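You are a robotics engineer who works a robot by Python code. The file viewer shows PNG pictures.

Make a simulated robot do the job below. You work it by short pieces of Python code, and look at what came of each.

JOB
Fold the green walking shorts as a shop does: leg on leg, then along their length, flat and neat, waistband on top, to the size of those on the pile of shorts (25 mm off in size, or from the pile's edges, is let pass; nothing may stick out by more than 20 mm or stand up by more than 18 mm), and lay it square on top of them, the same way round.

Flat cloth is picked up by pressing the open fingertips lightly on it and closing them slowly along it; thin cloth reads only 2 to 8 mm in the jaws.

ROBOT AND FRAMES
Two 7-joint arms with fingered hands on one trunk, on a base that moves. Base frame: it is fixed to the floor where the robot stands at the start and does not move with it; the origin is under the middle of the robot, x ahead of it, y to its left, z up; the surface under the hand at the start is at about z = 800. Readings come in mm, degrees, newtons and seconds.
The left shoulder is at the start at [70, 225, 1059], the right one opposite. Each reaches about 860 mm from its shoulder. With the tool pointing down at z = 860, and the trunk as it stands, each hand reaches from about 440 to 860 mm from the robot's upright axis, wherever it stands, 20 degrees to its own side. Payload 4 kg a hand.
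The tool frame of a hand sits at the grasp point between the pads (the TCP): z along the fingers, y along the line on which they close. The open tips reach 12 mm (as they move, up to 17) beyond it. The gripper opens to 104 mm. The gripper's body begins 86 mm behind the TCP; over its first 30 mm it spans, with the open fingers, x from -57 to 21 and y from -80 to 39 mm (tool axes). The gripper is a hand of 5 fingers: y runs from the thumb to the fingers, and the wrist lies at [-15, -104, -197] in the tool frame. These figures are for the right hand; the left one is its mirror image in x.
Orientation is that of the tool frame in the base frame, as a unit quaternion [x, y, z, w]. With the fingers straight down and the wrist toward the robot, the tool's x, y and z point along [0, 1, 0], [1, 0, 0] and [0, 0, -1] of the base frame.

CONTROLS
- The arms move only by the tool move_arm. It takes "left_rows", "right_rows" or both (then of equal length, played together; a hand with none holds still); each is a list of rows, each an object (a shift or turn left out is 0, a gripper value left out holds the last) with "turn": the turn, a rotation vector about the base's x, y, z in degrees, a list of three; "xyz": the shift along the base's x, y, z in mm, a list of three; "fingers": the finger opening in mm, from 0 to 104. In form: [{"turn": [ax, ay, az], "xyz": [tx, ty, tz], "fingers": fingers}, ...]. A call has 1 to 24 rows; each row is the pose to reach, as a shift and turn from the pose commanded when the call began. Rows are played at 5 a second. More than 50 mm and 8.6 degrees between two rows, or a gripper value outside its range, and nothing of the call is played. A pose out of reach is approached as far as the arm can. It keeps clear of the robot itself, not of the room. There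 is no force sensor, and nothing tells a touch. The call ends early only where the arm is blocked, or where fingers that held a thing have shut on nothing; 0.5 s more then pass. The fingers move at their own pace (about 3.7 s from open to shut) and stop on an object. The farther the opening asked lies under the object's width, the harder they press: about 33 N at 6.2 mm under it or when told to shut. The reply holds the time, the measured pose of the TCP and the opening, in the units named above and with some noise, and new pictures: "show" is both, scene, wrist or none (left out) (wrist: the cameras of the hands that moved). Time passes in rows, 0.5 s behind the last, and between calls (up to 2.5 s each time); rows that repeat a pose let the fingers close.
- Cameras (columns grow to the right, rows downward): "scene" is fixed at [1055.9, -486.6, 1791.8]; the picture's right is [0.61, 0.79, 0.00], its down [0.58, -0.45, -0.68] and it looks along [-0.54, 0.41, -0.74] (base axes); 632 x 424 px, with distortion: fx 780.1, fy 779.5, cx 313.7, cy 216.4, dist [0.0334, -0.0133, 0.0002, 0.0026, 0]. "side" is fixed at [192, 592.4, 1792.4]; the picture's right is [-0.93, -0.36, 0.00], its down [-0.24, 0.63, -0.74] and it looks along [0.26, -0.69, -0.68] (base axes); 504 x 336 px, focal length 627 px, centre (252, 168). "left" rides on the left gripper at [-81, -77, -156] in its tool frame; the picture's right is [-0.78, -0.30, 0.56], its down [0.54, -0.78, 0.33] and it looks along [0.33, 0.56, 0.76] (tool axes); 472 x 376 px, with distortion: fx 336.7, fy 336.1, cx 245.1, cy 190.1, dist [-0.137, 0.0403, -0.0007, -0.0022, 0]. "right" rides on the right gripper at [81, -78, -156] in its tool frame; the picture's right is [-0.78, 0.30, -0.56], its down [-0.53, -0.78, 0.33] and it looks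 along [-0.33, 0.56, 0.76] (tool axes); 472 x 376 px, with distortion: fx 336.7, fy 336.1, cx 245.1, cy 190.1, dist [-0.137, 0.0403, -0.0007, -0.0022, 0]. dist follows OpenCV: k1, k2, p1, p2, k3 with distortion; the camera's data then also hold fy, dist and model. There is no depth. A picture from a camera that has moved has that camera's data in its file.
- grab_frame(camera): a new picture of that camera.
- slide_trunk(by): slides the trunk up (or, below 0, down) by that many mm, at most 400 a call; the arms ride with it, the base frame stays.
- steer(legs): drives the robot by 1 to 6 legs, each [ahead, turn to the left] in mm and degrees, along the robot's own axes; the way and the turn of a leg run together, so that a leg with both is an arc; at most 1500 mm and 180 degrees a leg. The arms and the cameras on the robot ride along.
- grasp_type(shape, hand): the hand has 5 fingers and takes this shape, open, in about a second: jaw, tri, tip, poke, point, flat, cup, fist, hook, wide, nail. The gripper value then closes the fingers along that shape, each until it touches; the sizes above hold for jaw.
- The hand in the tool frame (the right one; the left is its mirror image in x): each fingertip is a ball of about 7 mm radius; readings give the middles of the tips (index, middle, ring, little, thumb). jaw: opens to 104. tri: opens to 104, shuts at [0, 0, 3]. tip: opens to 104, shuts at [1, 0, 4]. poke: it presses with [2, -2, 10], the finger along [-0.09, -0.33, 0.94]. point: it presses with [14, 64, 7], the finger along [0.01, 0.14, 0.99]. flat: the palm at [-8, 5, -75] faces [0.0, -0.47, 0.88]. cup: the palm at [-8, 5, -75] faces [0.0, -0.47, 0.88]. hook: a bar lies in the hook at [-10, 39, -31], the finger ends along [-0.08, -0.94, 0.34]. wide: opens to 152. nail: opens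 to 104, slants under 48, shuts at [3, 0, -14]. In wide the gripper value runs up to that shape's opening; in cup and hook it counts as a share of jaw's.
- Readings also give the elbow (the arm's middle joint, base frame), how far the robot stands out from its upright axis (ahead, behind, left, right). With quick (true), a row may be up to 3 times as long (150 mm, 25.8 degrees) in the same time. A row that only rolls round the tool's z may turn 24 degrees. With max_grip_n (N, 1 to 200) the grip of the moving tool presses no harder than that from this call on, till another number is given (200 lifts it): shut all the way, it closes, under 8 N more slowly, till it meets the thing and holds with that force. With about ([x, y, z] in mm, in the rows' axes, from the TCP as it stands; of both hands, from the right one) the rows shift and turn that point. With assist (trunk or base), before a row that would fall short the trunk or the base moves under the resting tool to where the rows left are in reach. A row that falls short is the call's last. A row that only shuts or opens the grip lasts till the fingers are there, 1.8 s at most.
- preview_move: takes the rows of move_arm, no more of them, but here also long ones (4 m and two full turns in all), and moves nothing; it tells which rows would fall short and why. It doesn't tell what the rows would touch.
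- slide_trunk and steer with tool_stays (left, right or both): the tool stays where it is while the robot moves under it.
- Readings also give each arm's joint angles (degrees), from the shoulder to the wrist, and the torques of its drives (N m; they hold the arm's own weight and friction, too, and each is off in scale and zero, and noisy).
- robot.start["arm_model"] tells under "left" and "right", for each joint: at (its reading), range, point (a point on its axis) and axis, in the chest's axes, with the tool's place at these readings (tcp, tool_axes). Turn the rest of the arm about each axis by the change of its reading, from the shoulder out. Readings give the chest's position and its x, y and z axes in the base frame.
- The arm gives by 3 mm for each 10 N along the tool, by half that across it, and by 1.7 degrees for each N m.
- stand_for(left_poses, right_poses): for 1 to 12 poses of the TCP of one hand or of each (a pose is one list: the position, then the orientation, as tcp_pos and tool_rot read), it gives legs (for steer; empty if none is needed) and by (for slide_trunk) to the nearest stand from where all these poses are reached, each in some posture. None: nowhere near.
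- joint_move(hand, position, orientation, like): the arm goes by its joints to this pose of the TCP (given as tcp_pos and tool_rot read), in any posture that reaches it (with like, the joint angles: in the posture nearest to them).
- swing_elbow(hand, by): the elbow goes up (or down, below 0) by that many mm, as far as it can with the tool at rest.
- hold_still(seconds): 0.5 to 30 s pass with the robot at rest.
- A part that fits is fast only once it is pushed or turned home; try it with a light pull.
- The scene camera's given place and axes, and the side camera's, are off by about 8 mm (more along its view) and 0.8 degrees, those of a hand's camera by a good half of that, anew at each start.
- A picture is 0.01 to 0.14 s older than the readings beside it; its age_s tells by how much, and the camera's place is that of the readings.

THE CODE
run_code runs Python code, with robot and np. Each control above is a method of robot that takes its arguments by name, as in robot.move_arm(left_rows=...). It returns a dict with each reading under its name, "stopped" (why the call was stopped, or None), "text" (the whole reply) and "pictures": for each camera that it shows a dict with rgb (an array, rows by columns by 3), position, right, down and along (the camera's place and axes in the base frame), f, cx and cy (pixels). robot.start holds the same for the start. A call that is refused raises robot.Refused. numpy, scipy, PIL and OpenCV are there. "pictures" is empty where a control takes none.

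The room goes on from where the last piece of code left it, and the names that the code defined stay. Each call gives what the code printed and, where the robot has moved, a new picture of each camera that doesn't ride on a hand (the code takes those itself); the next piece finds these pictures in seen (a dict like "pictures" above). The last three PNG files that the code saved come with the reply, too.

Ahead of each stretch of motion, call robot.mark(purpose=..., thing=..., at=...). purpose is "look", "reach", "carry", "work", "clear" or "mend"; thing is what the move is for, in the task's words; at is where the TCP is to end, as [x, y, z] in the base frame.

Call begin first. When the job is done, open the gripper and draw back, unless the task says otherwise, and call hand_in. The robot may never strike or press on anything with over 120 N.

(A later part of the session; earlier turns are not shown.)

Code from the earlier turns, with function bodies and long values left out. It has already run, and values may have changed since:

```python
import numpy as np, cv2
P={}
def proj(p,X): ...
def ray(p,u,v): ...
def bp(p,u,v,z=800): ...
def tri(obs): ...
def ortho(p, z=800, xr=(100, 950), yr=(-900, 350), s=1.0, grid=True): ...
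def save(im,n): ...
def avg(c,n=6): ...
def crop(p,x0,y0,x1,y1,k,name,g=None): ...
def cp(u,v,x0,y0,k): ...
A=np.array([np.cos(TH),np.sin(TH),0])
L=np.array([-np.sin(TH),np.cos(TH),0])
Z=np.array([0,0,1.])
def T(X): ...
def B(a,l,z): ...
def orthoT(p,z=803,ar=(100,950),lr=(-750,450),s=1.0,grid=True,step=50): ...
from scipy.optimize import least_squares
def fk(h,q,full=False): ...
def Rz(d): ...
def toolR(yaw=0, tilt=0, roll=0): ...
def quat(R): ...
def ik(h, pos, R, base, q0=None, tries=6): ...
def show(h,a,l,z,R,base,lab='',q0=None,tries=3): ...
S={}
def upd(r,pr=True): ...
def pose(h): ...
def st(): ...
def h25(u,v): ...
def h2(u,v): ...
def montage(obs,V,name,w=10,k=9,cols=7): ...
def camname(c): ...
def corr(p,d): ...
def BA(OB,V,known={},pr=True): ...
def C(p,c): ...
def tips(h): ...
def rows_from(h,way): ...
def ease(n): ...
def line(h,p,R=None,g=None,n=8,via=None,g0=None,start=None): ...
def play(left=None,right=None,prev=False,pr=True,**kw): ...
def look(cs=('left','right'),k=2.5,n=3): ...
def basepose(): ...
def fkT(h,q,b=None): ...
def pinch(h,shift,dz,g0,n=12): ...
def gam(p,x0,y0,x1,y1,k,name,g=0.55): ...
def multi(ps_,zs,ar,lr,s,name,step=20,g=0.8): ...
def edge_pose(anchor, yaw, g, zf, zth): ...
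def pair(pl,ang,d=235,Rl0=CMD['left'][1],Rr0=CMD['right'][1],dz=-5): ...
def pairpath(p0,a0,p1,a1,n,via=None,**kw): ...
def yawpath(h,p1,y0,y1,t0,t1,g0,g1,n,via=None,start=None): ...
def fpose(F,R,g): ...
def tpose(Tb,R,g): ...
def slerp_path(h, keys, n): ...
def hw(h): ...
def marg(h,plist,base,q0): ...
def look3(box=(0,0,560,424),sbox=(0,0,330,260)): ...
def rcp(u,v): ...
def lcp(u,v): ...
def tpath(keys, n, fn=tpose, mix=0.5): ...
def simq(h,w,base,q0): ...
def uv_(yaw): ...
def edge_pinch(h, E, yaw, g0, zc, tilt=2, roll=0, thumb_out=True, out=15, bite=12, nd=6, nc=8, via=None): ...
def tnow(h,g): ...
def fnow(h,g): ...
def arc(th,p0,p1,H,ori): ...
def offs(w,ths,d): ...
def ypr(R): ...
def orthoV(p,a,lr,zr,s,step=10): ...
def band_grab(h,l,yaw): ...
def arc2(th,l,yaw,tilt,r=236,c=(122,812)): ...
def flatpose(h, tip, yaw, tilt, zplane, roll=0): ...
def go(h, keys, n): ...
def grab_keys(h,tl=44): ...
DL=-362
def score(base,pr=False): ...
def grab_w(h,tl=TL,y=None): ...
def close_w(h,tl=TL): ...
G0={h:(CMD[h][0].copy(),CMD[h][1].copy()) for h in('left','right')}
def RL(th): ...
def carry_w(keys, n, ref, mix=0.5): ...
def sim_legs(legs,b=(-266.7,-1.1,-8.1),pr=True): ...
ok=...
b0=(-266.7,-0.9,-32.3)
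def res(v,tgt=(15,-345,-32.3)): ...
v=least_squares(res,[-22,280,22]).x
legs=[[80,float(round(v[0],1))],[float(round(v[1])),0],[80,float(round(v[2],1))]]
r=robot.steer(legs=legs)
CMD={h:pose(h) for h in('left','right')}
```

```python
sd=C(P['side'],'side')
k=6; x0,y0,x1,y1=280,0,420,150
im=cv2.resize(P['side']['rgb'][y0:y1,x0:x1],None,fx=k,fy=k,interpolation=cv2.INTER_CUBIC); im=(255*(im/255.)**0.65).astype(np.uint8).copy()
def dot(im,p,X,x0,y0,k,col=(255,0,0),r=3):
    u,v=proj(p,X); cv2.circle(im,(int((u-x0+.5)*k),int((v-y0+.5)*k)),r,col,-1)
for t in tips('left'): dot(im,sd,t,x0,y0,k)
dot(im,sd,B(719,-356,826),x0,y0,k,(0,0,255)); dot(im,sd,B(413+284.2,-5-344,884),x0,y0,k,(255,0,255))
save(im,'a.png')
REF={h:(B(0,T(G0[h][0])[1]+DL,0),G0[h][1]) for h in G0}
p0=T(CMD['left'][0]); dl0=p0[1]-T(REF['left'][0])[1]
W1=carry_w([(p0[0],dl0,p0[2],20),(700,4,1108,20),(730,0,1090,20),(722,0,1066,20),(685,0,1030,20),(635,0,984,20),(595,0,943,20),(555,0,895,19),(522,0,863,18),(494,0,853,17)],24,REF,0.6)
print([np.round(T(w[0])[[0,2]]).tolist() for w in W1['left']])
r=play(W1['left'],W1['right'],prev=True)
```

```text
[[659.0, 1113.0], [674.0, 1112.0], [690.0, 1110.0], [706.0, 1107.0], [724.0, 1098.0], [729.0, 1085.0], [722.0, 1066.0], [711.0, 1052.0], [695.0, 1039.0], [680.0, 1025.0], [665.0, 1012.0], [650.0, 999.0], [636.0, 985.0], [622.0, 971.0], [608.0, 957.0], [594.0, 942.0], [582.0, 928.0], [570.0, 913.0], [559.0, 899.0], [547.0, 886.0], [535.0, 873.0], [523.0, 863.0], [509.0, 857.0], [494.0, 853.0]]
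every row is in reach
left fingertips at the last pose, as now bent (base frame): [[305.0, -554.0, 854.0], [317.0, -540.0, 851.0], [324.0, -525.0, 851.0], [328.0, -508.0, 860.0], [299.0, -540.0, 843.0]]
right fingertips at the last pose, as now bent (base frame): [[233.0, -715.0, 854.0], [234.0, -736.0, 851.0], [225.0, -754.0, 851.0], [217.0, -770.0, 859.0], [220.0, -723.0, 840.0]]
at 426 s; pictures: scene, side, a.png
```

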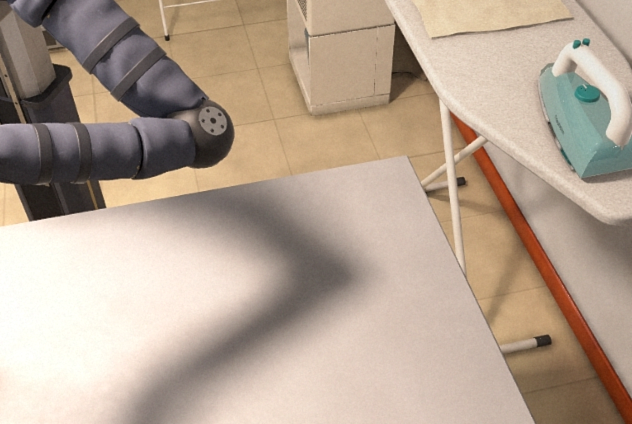

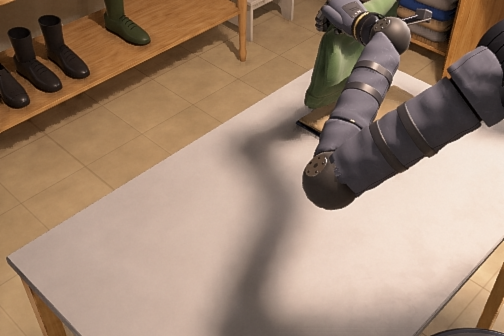

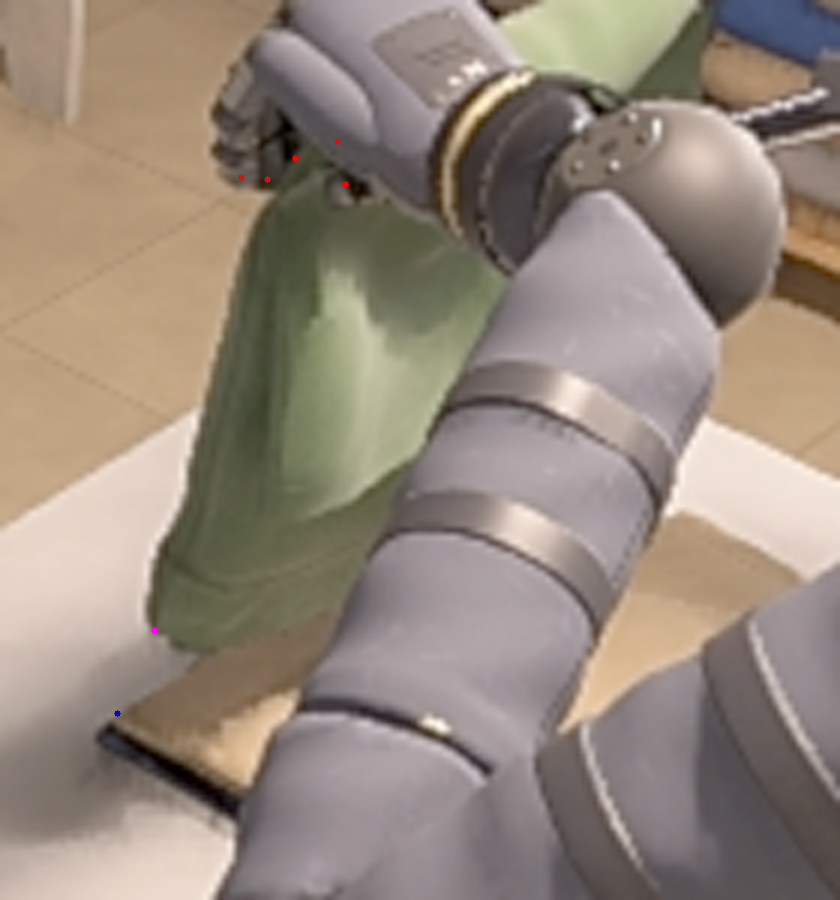

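```python
Wa=carry_w([(p0[0],dl0,p0[2],20),(695,5,1108,20),(728,0,1084,20)],7,REF,0.3)
Wb=carry_w([(728,0,1084,20),(718,0,1062,20),(685,0,1030,20),(635,0,984,20),(595,0,943,20),(578,0,923,19.5)],15,REF,0.7)
W={h:Wa[h]+[Wa[h][-1]]+Wb[h] for h in Wa}
r=play(W['left'],W['right'],prev=True)
if 'every row' in r['text']:
    play(W['left'],W['right'])
    look(('left','right'),k=2.2,n=3); gam(P['side'],260,20,480,200,5,'c.png',0.7)
```

```text
every row is in reach
left fingertips at the last pose, as now bent (base frame): [[382.0, -587.0, 924.0], [394.0, -572.0, 921.0], [401.0, -558.0, 920.0], [406.0, -541.0, 929.0], [376.0, -573.0, 914.0]]
right fingertips at the last pose, as now bent (base frame): [[310.0, -748.0, 924.0], [311.0, -769.0, 921.0], [303.0, -787.0, 921.0], [295.0, -803.0, 929.0], [297.0, -755.0, 911.0]]
t 430.9 stopped None chest [  16.4 -345.9 1302.9] hd -32.1
  left [ 576.6 -381.3  923.2] y [ 0.75 -0.18  0.63] z [ 0.57 -0.29 -0.76] gap 0.0 q [-17.  27. -16. 117. -46. -40.  77.] tq [5.05, 4.13, 3.57, 6.89, -0.64, 0.35, -0.02] elb [ 217.  -33. 1014.]
  right [ 576.5 -579.6  923.3] y [0.75 0.18 0.63] z [ 0.58  0.29 -0.77] gap 0.0 q [ 41.  17. -67.  75.  60.  -5.  -9.] tq [15.41, -0.89, 4.82, 5.17, -0.04, 1.1, 0.03] elb [  96. -756. 1065.]
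at 431 s; pictures: scene, side, a.png, b.png, c.png
```

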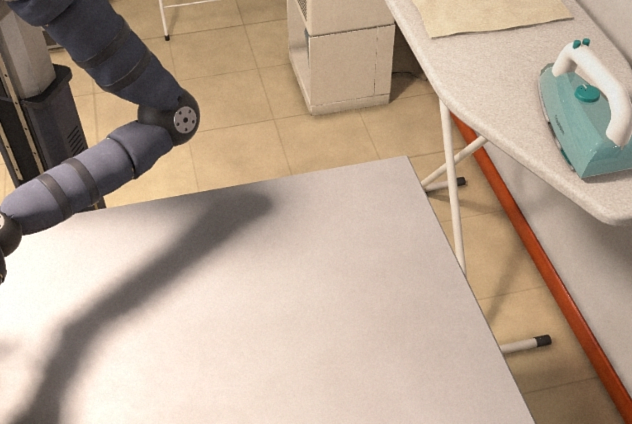

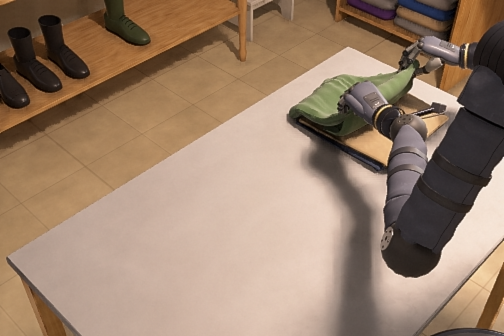

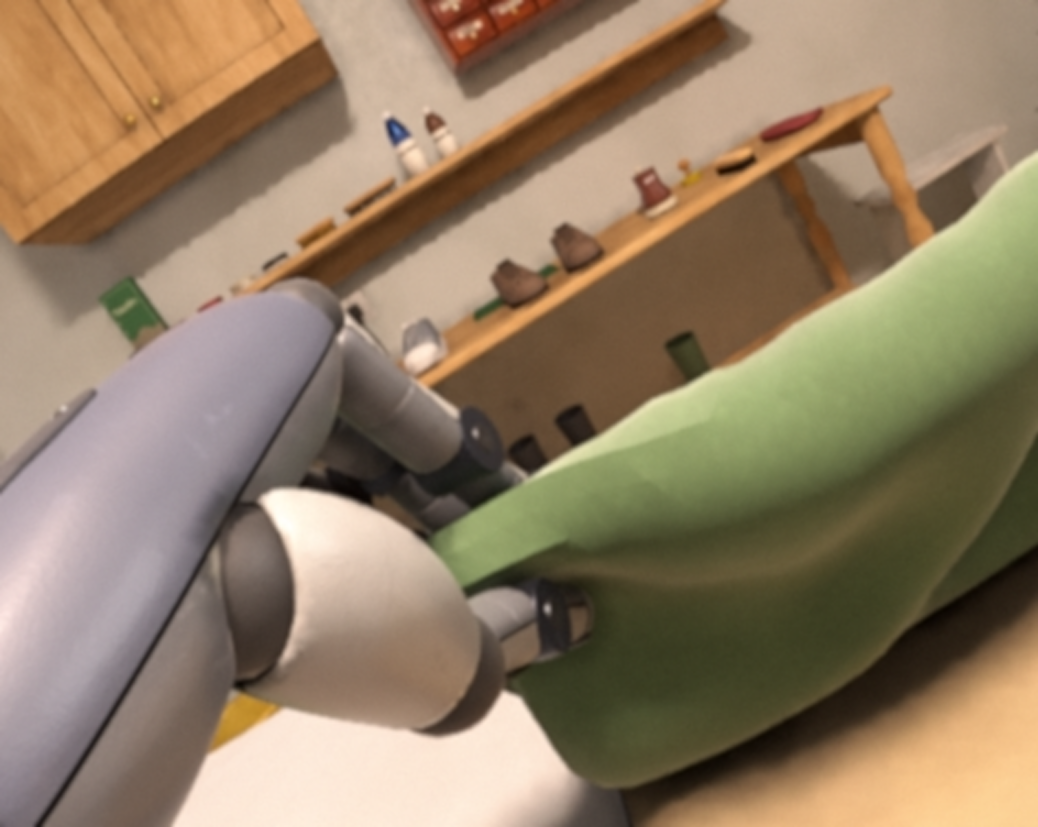

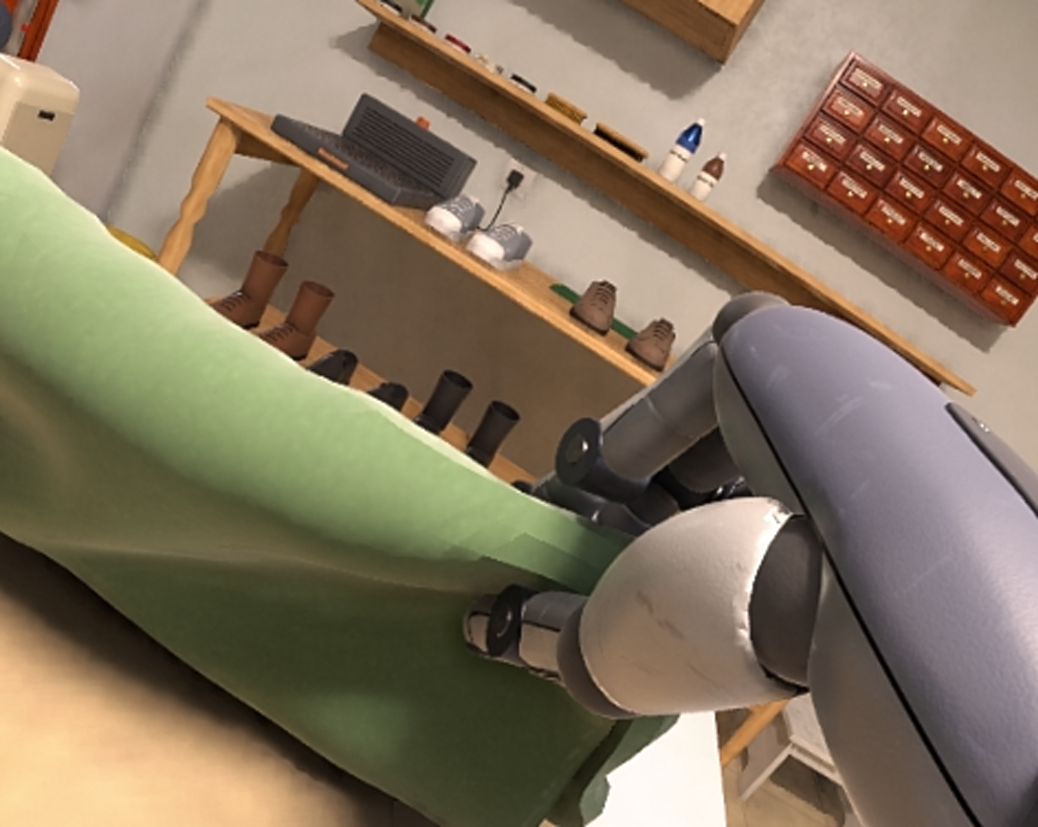

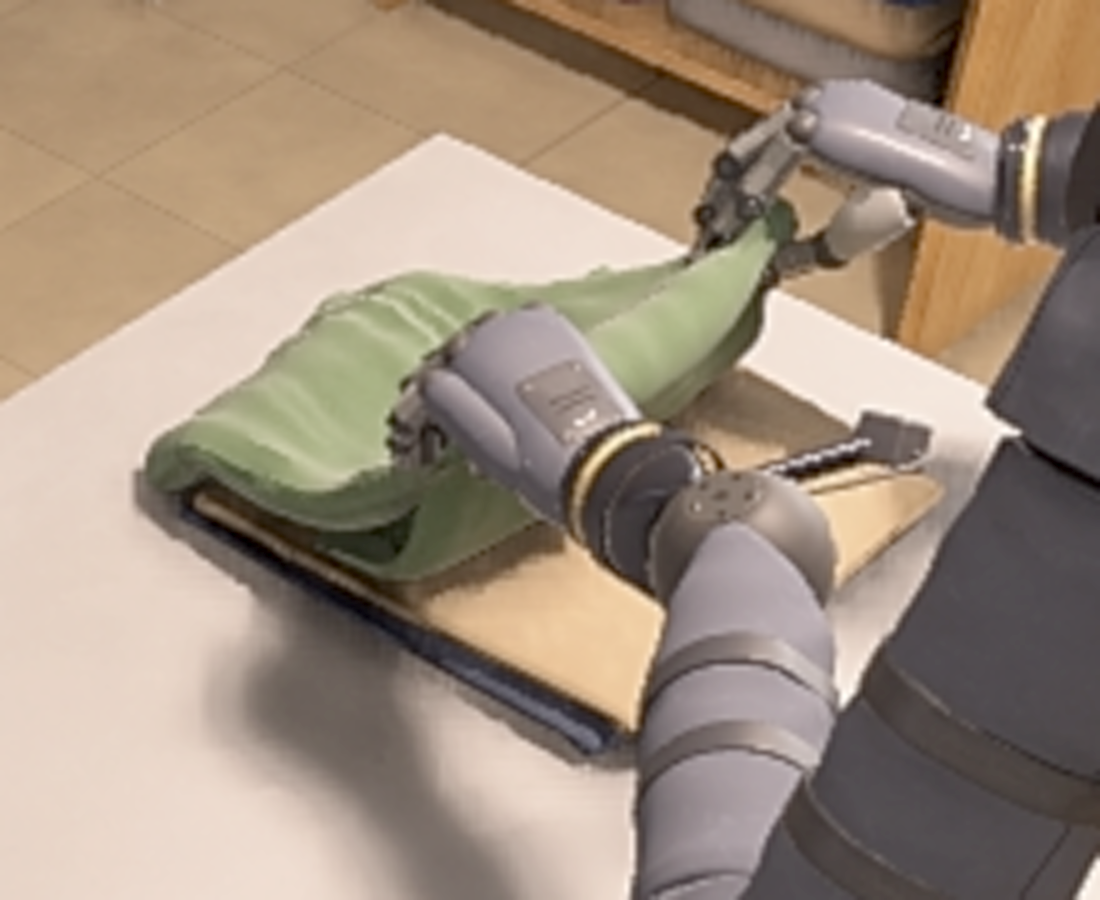

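```python
W=carry_w([(578,0,923,19.5),(555,0,896,19),(524,0,866,18),(496,0,854,17)],10,REF,0.5)
r=play(W['left'],W['right'],prev=True)
if 'every row' in r['text']:
    play(W['left'],W['right'])
    for h in('left','right'): print(h,[np.round(T(t),1).tolist() for t in tips(h)])
    look(('left','right'),k=2.2,n=3); gam(P['side'],260,20,480,200,5,'c.png',0.7)
```

```text
every row is in reach
left fingertips at the last pose, as now bent (base frame): [[307.0, -555.0, 855.0], [319.0, -540.0, 852.0], [325.0, -526.0, 852.0], [330.0, -509.0, 861.0], [301.0, -541.0, 844.0]]
right fingertips at the last pose, as now bent (base frame): [[236.0, -719.0, 855.0], [235.0, -742.0, 852.0], [227.0, -754.0, 852.0], [219.0, -771.0, 860.0], [222.0, -725.0, 842.0]]
t 433.7 stopped None chest [  16.2 -346.1 1303. ] hd -32.1
  left [ 495.1 -381.7  854.8] y [ 0.72 -0.18  0.67] z [ 0.61 -0.29 -0.74] gap 0.0 q [-28.  16. -18. 110. -83. -33. 101.] tq [0.58, 1.0, 1.17, 6.32, -0.39, 0.07, 0.02] elb [ 129.  -48. 1013.]
  right [ 495.  -579.9  855.2] y [0.72 0.18 0.67] z [ 0.61  0.29 -0.74] gap 0.0 q [ 33.  25. -74.  79.  58.  10. -10.] tq [11.47, 0.17, 3.99, 4.63, -0.19, 0.85, -0.05] elb [  34. -770. 1048.]
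left [[500.1, -390.5, 854.4], [504.9, -372.5, 853.4], [505.3, -357.2, 851.3], [503.1, -339.2, 860.0], [488.3, -380.7, 845.3]]
right [[497.9, -568.5, 856.1], [505.9, -589.8, 852.0], [504.1, -605.8, 852.2], [502.0, -623.1, 859.8], [487.3, -580.3, 842.3]]
at 434 s; pictures: scene, side, a.png, b.png, c.png
```

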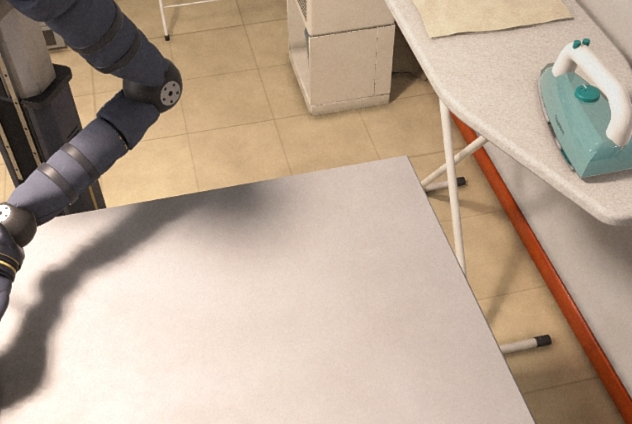

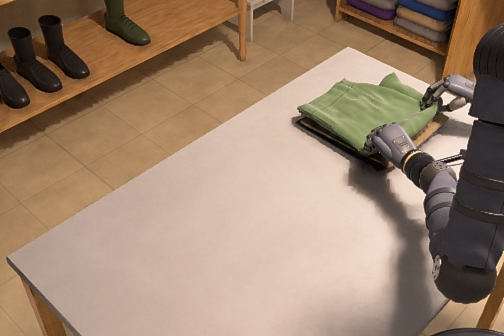

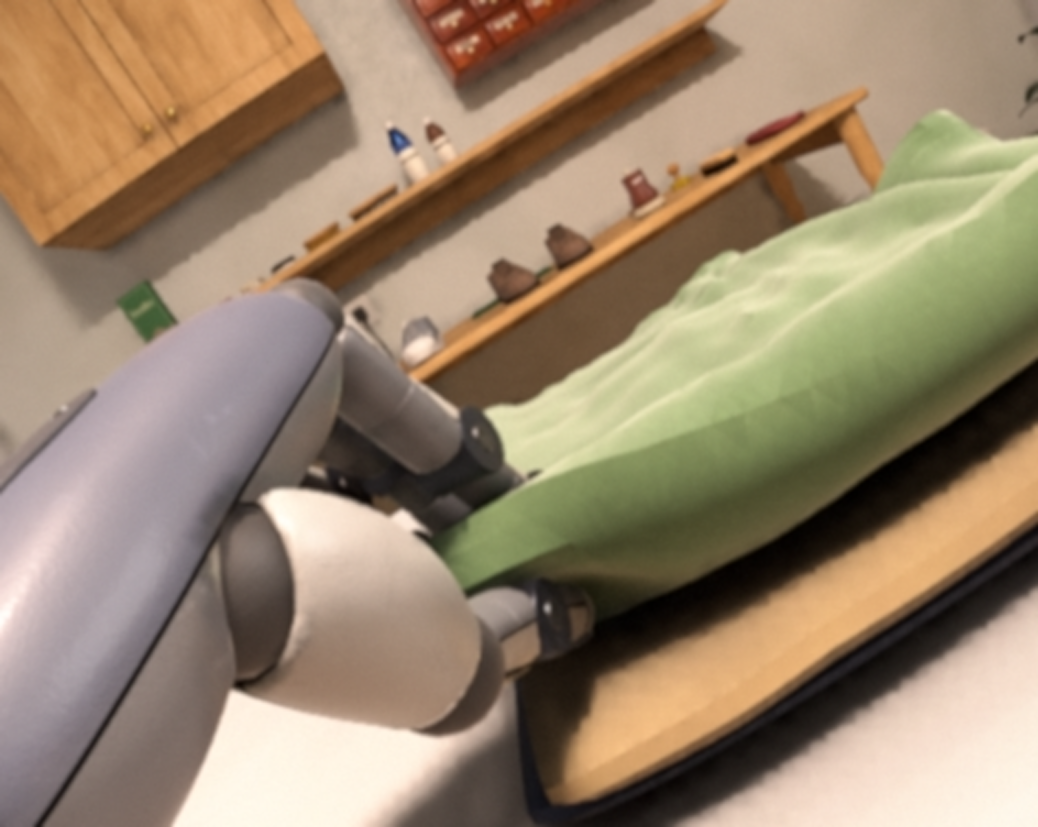

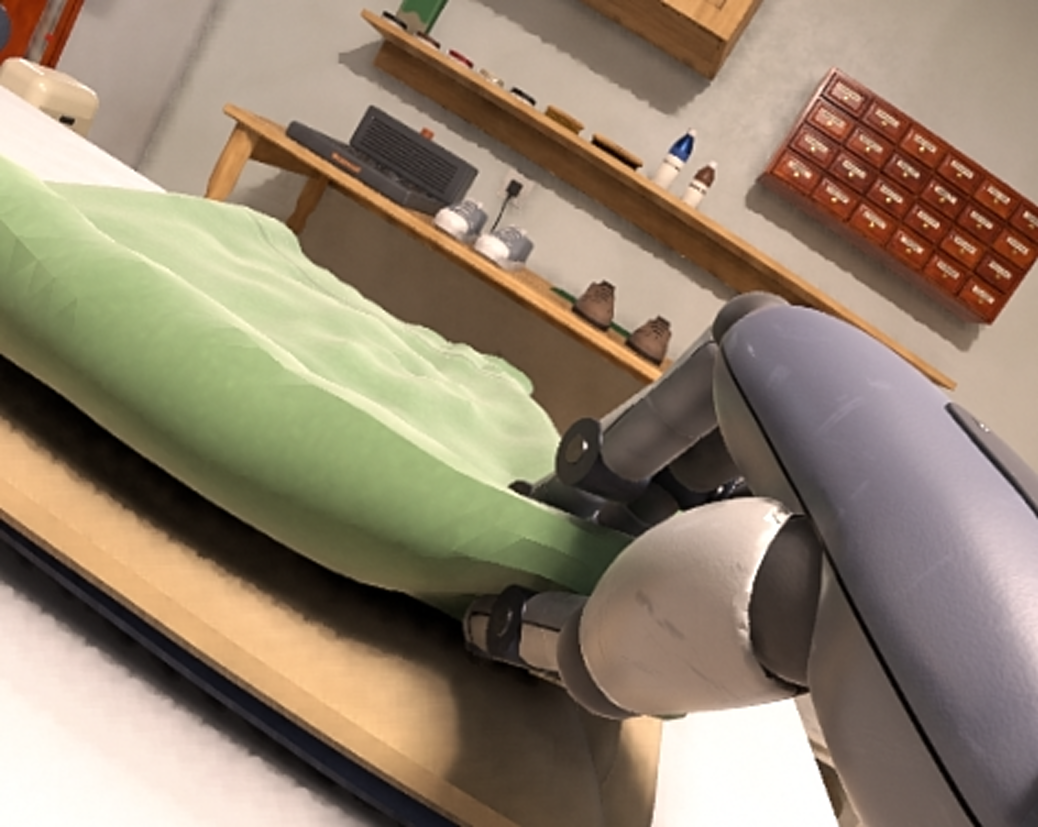

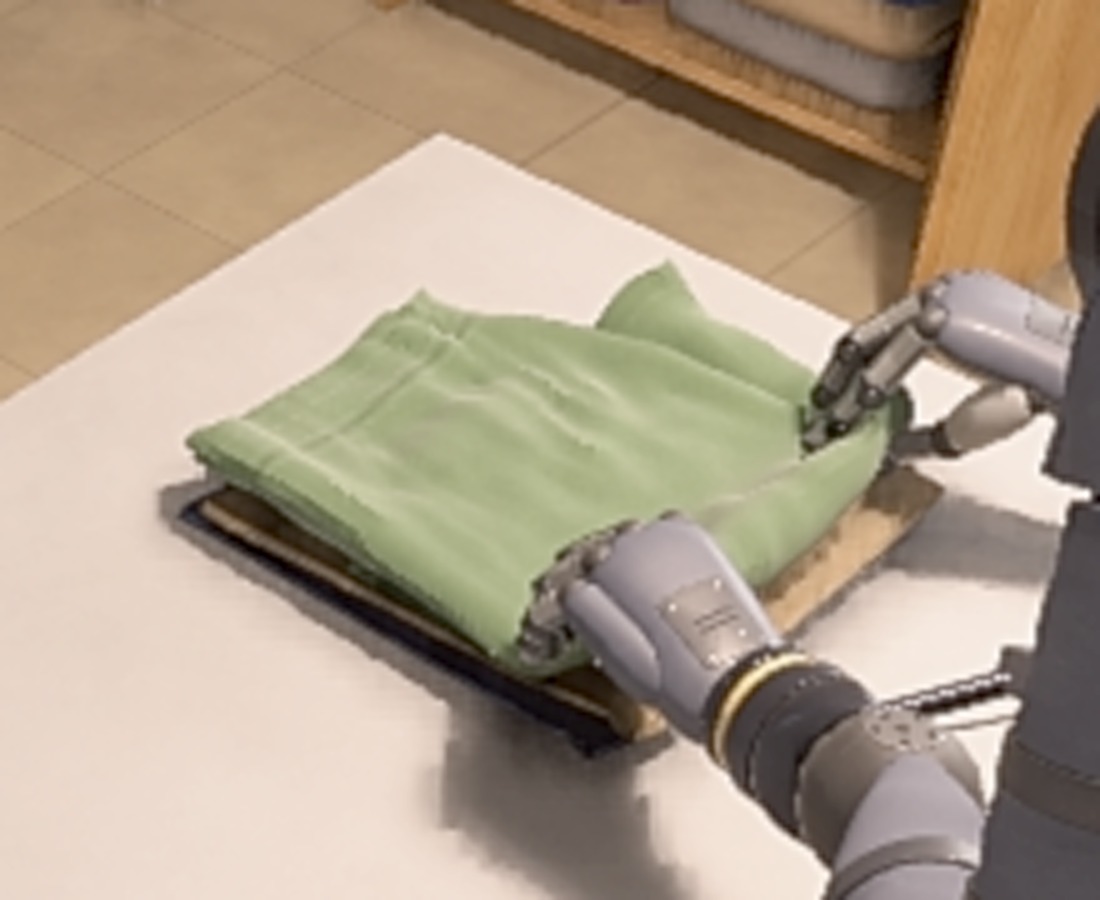

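```python
sd=C(P['side'],'side'); pl=C(P['left'],'left'); pr_=C(P['right'],'right')
def sp(x,y,x0=260,y0=20,k=5): return (sd,x0+(x+.5)/k-.5,y0+(y+.5)/k-.5)
def hp(p,x,y,k=2.2): return (p,(x+.5)/k-.5,(y+.5)/k-.5)
for nm,o in(('band R',[sp(422,290),hp(pl,738,254)]),('band R2',[sp(422,290),hp(pr_,530,382)]),('hem',[sp(667,260),hp(pl,942,110)]),('band L',[sp(187,440),hp(pr_,296,236)])):
    X,e=tri(o); print(nm,np.round(T(X)),np.round(e,1))
print('pile near-left tan',[np.round(T(bp(*hp(pl,552,803),z))).tolist() for z in (815,820,826)])
print('pile near edge',[np.round(T(bp(*hp(pl,u,v),816))).tolist() for u,v in((700,748),(1000,550))],[np.round(T(bp(*hp(pr_,u,v),816))).tolist() for u,v in((0,520),(440,822))])
print('pile right edge',[np.round(T(bp(*hp(pr_,u,v),815))).tolist() for u,v in((662,722),(655,820))])
print('pile left edge',[np.round(T(bp(*hp(pl,u,v),822))).tolist() for u,v in((525,680),(535,770))])
multi([sd],[830,855],(420,780),(-700,-300),1.5,'a.png',20)
```

```text
band R [ 729. -549.  849.] [0.6 0.6]
band R2 [ 728. -546.  851.] [0.2 0.2]
hem [ 635. -634.  872.] [1.4 1.4]
band L [ 744. -377.  842.] [5.2 5.2]
pile near-left tan [[466.0, -356.0, 815.0], [460.0, -358.0, 820.0], [452.0, -361.0, 826.0]]
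pile near edge [[454.0, -392.0, 816.0], [452.0, -470.0, 816.0]] [[448.0, -475.0, 816.0], [446.0, -590.0, 816.0]]
pile right edge [[538.0, -650.0, 815.0], [488.0, -646.0, 815.0]]
pile left edge [[509.0, -359.0, 822.0], [471.0, -357.0, 822.0]]
at 434 s; pictures: a.png
```

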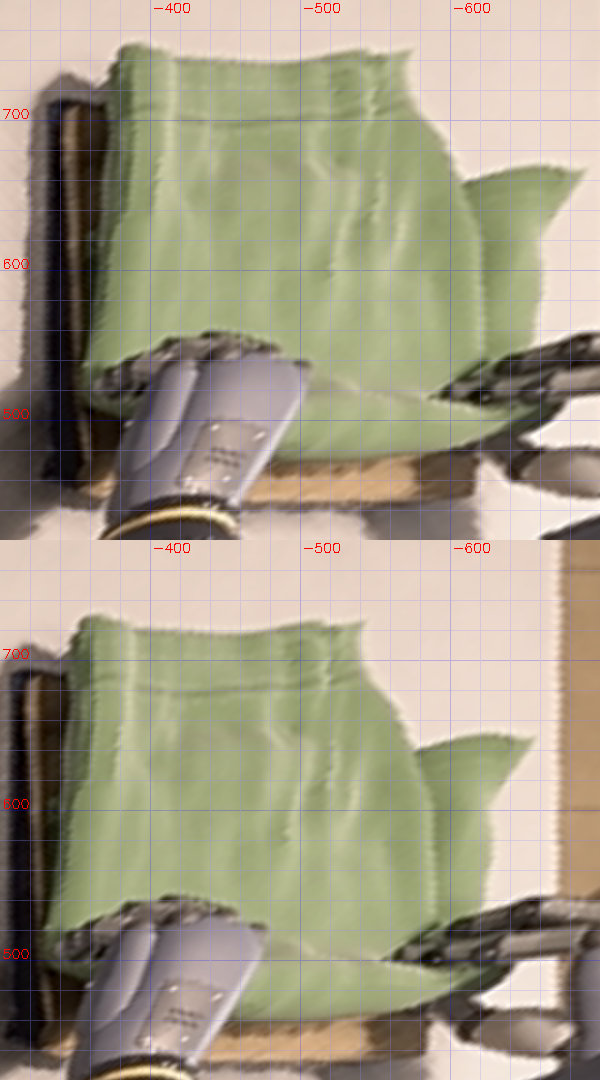

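```python
W=carry_w([(496,0,854,17),(489,-3,852.5,16),(482,-6,851,15)],4,REF,0.3)
for h in W:
    p,R,_=W[h][-1]; th=p+R@np.array([0,-7.5,3.2]); W[h].append((p,R,0))
    for g,da,dz in [(6,0,0),(12,0,0),(18,-2,0),(23,-7,0),(28,-15,0),(33,-25,0),(38,-36,0),(43,-47,0),(48,-57,1),(53,-66,4),(58,-72,9),(62,-75,14)]:
        W[h].append(tpose(th+da*A+dz*Z,R,g))
r=play(W['left'],W['right'],prev=True)
if 'every row' in r['text']:
    play(W['left'][:5],W['right'][:5],pr=False)
    robot.mark(purpose='clear',thing='the folded green shorts on the pile',at=W['right'][-1][0].tolist())
    play(W['left'][5:],W['right'][5:])
    for h in('left','right'): print(h,[np.round(T(t),1).tolist() for t in tips(h)])
    look(('left','right'),k=2.2,n=3); gam(P['side'],260,20,480,200,5,'c.png',0.7)
```

```text
every row is in reach
left fingertips at the last pose, as now bent (base frame): [[240.0, -539.0, 887.0], [253.0, -525.0, 885.0], [259.0, -510.0, 885.0], [264.0, -493.0, 893.0], [234.0, -526.0, 876.0]]
right fingertips at the last pose, as now bent (base frame): [[174.0, -693.0, 887.0], [173.0, -716.0, 885.0], [165.0, -729.0, 884.0], [157.0, -745.0, 893.0], [161.0, -699.0, 874.0]]
t 438.8 stopped None chest [  15.9 -346.1 1302.9] hd -32.1
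  left [ 427.2 -392.9  887.5] y [ 0.7  -0.18  0.69] z [ 0.63 -0.29 -0.72] gap 59.9 q [-36.  13. -24. 118. -92. -39. 100.] tq [-0.68, 0.45, 0.68, 6.92, -0.74, -0.05, 0.02] elb [  83.  -42. 1031.]
  right [ 427.6 -579.9  887.1] y [0.7  0.18 0.69] z [ 0.63  0.29 -0.72] gap 59.6 q [ 18.  33. -60.  97.  57.   2. -19.] tq [8.84, 1.99, 4.07, 6.23, -0.26, 0.97, -0.08] elb [ -49. -767. 1035.]
left [[454.0, -406.5, 910.2], [460.6, -390.4, 909.9], [463.0, -373.0, 911.0], [462.7, -355.2, 920.0], [402.3, -386.7, 858.3]]
right [[454.7, -567.0, 910.4], [460.7, -582.0, 909.2], [463.8, -598.3, 911.9], [462.4, -615.2, 920.3], [401.4, -585.8, 858.4]]
at 439 s; pictures: scene, side, a.png, b.png, c.png
```

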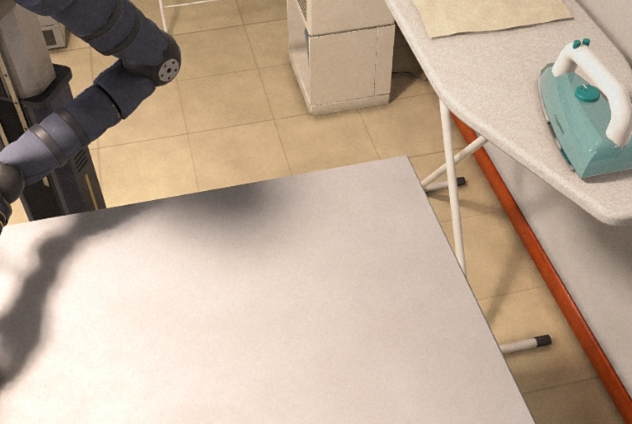

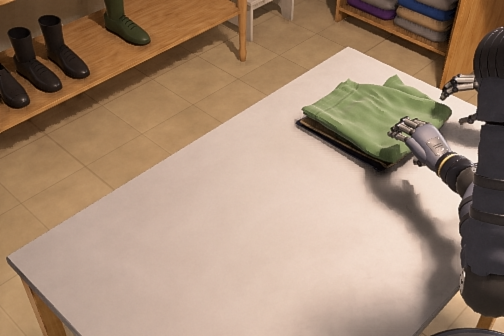

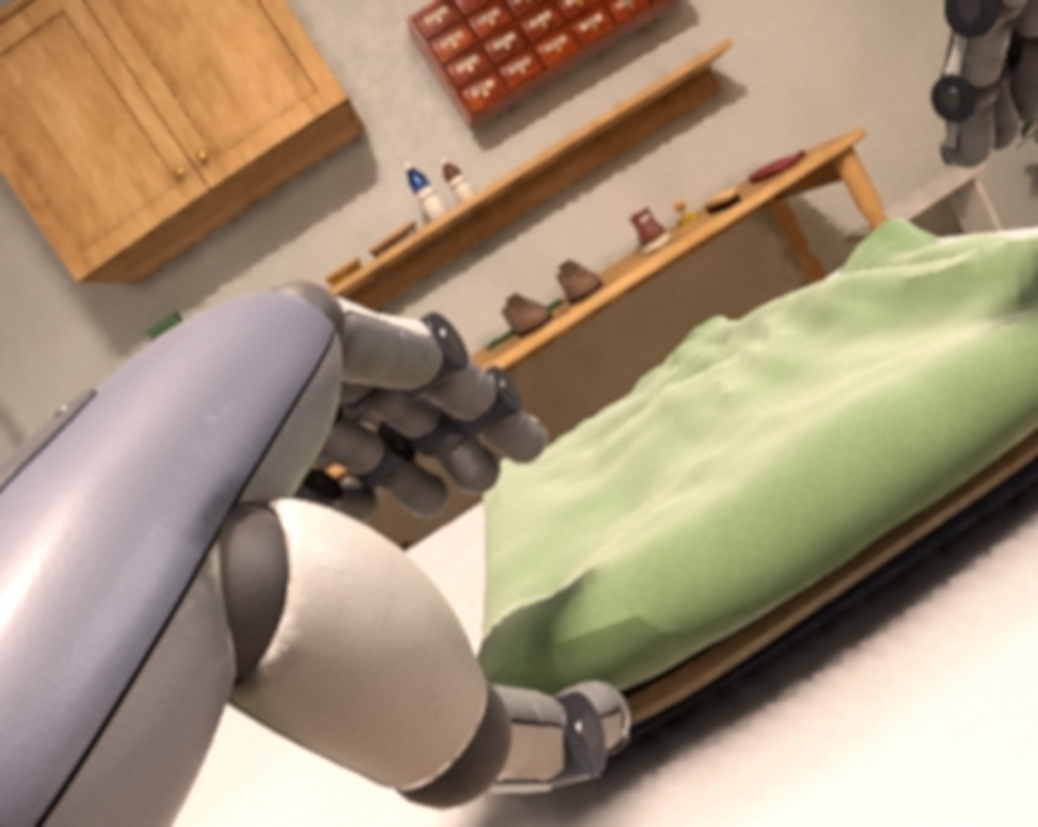

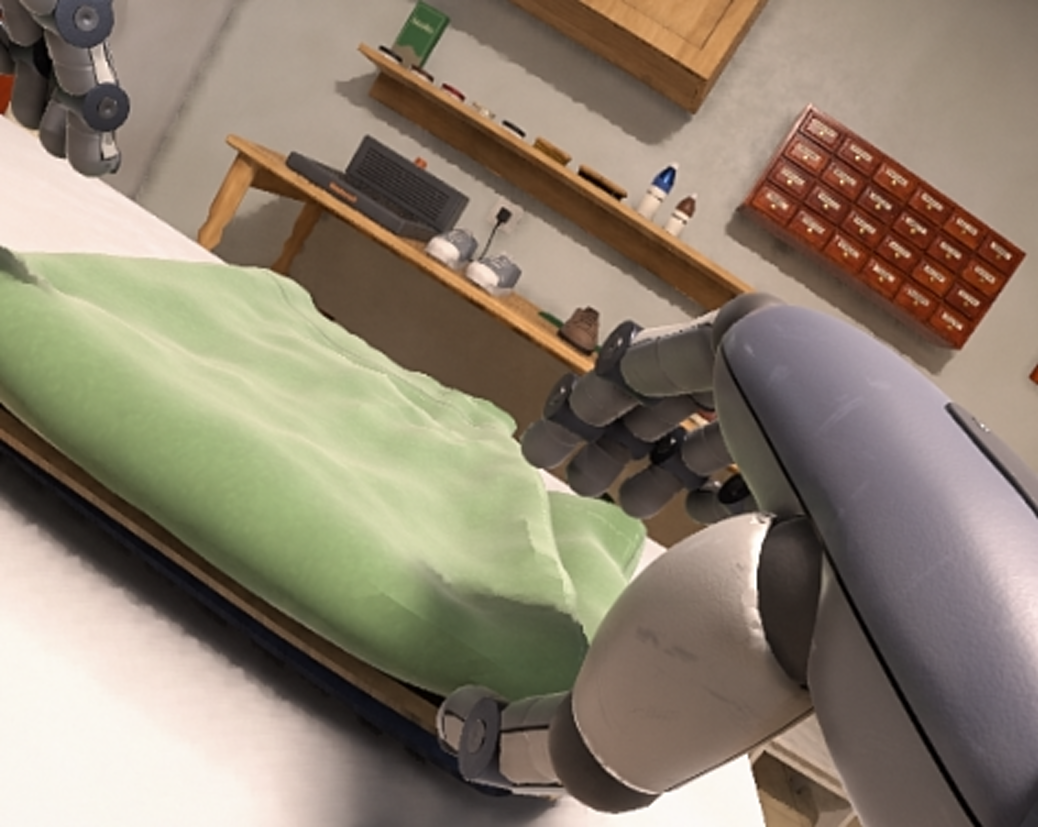

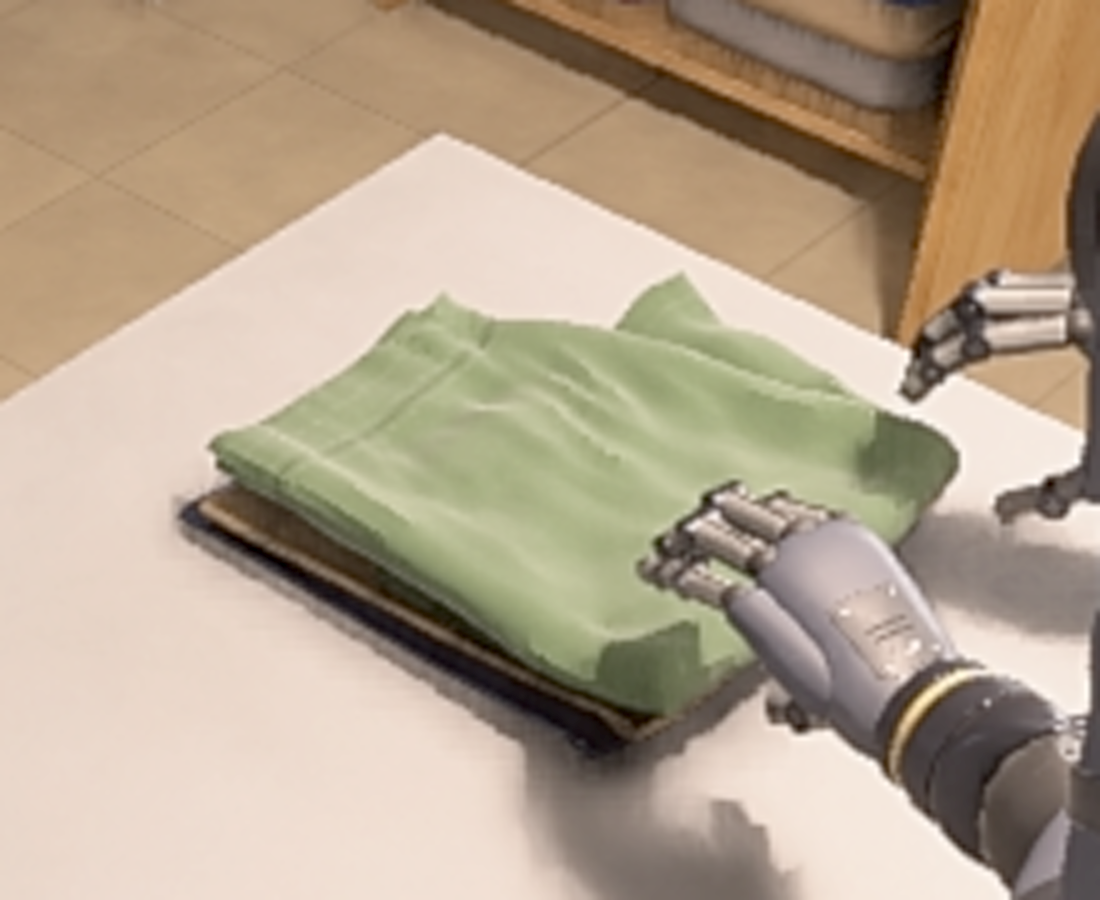

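```python
for c in('left','right','side'): P[c]=avg(c,8)
sd=C(P['side'],'side'); pl=C(P['left'],'left'); pr_=C(P['right'],'right')
print(np.round(T(pl['position'])),np.round(T(pr_['position'])))
for nm,o in(('band R',[sp(443,293),hp(pl,722,318)]),('band R2',[sp(443,293),hp(pr_,516,424)]),('hem',[sp(683,272),hp(pl,895,218)]),('hem2',[sp(683,272),hp(pr_,645,525)]),('band L',[sp(208,445),hp(pr_,312,300)])):
    X,e=tri(o); print(nm,np.round(T(X)),np.round(e,1))
multi([sd,pl,pr_],[850],(420,780),(-700,-320),1.3,'a.png',20)
im=np.vstack([np.hstack([orthoV(p,a,(-690,-330),(790,900),2.0) for p in(pl,pr_)]) for a in(465,550,630,715)]); save(im,'b.png')
gam(P['side'],285,60,465,180,7,'c.png',0.7)
```

```text
[ 253. -412.  952.] [ 250. -562.  957.]
band R [ 717. -550.  853.] [0.3 0.3]
band R2 [ 717. -551.  851.] [0.3 0.3]
hem [ 627. -636.  866.] [0.1 0.1]
hem2 [ 629. -639.  863.] [0.2 0.2]
band L [ 736. -384.  838.] [4.4 4.4]
at 439 s; pictures: a.png, b.png, c.png
```

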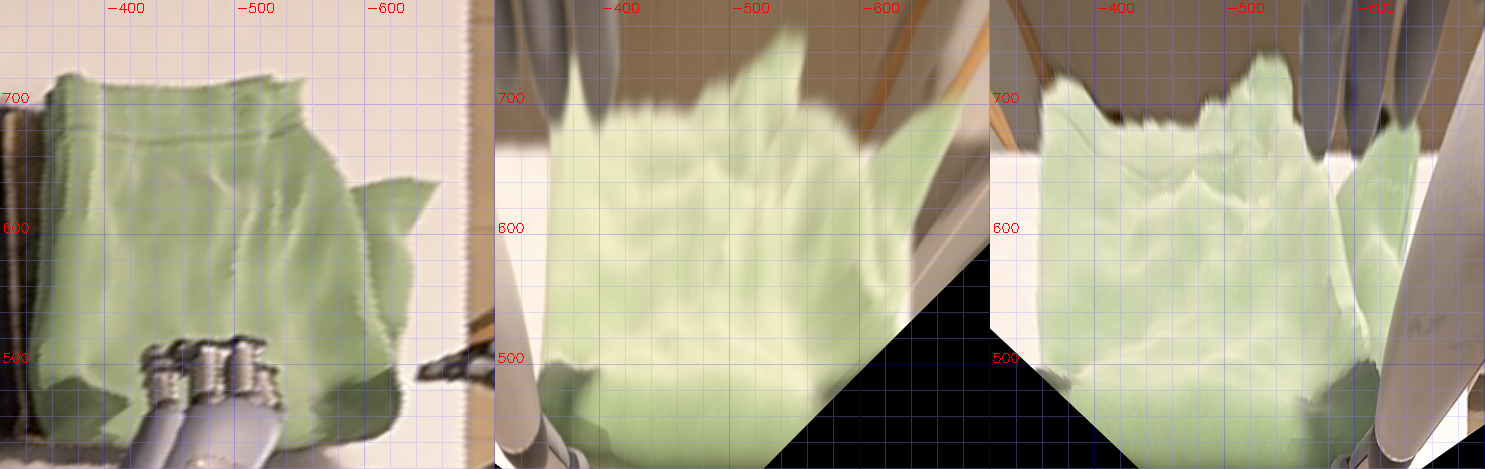

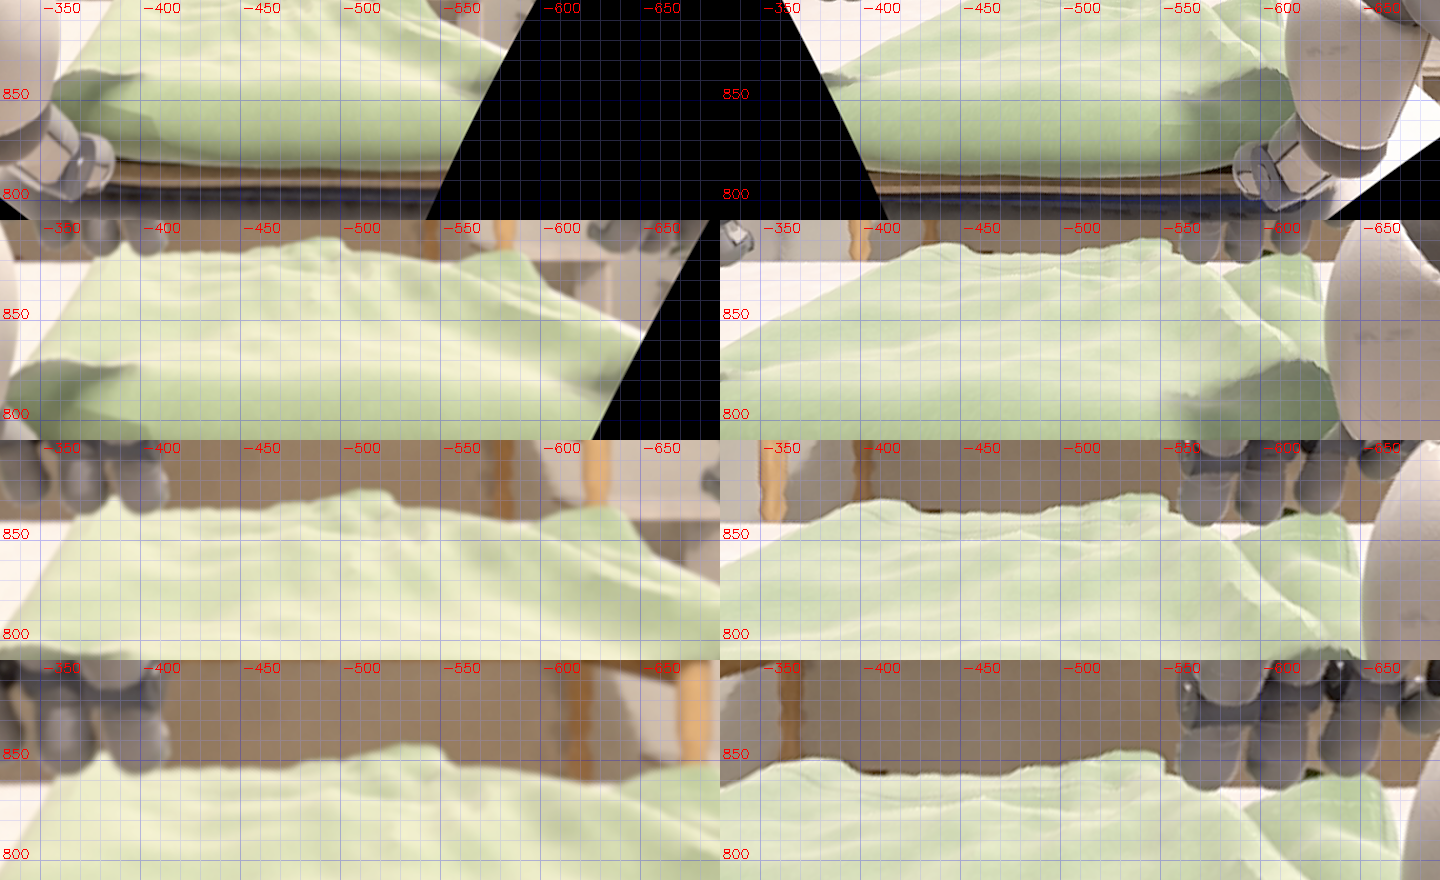

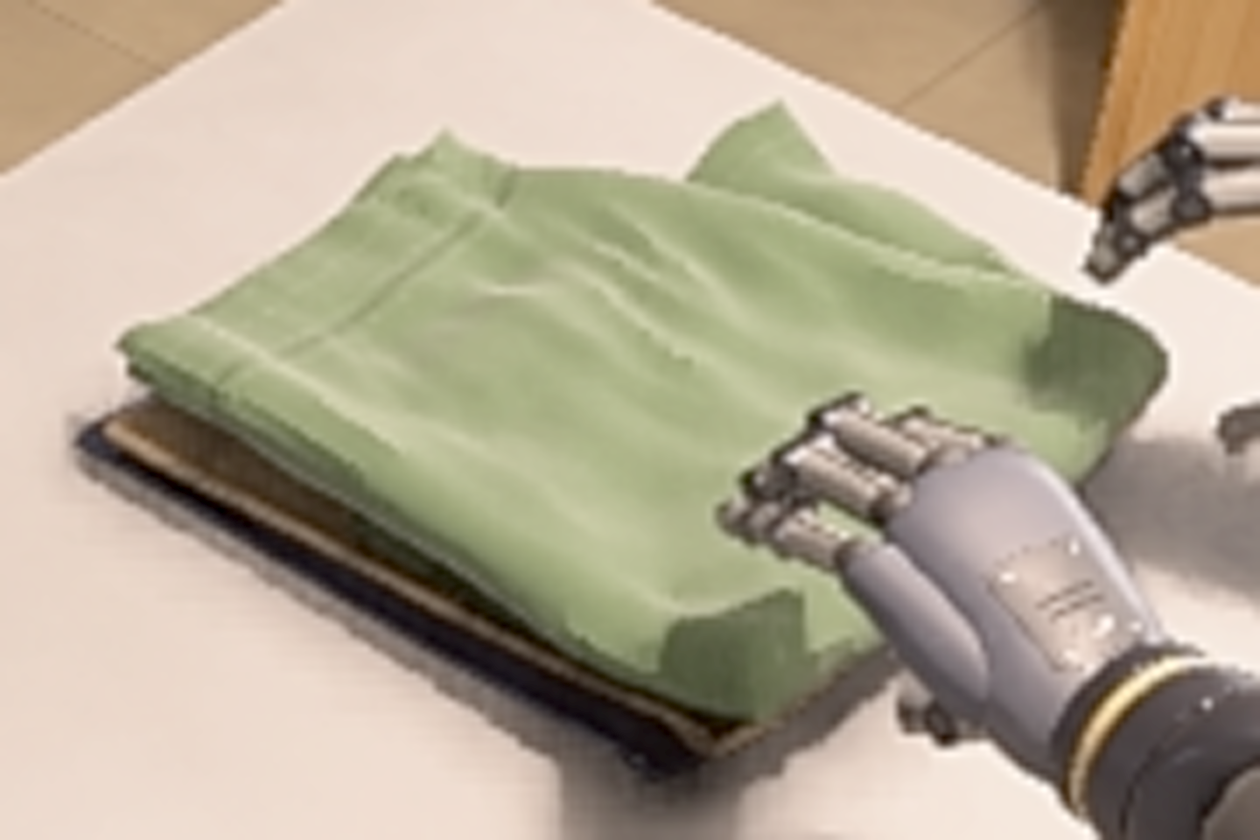

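```python
def enh(p,x0,y0,x1,y1,k,name):
    im=cv2.resize(p['rgb'][y0:y1,x0:x1],None,fx=k,fy=k,interpolation=cv2.INTER_CUBIC).astype(np.float32)
    bl=cv2.GaussianBlur(im,(0,0),k*6); out=np.clip(140+(im-bl)*3+(bl-140)*0.5,0,255).astype(np.uint8); save(out,name)
enh(P['right'],220,190,320,320,8,'a.png'); enh(P['left'],350,80,472,160,8,'b.png'); enh(P['side'],360,62,460,130,10,'c.png')
```

```text
at 439 s; pictures: a.png, b.png, c.png
```

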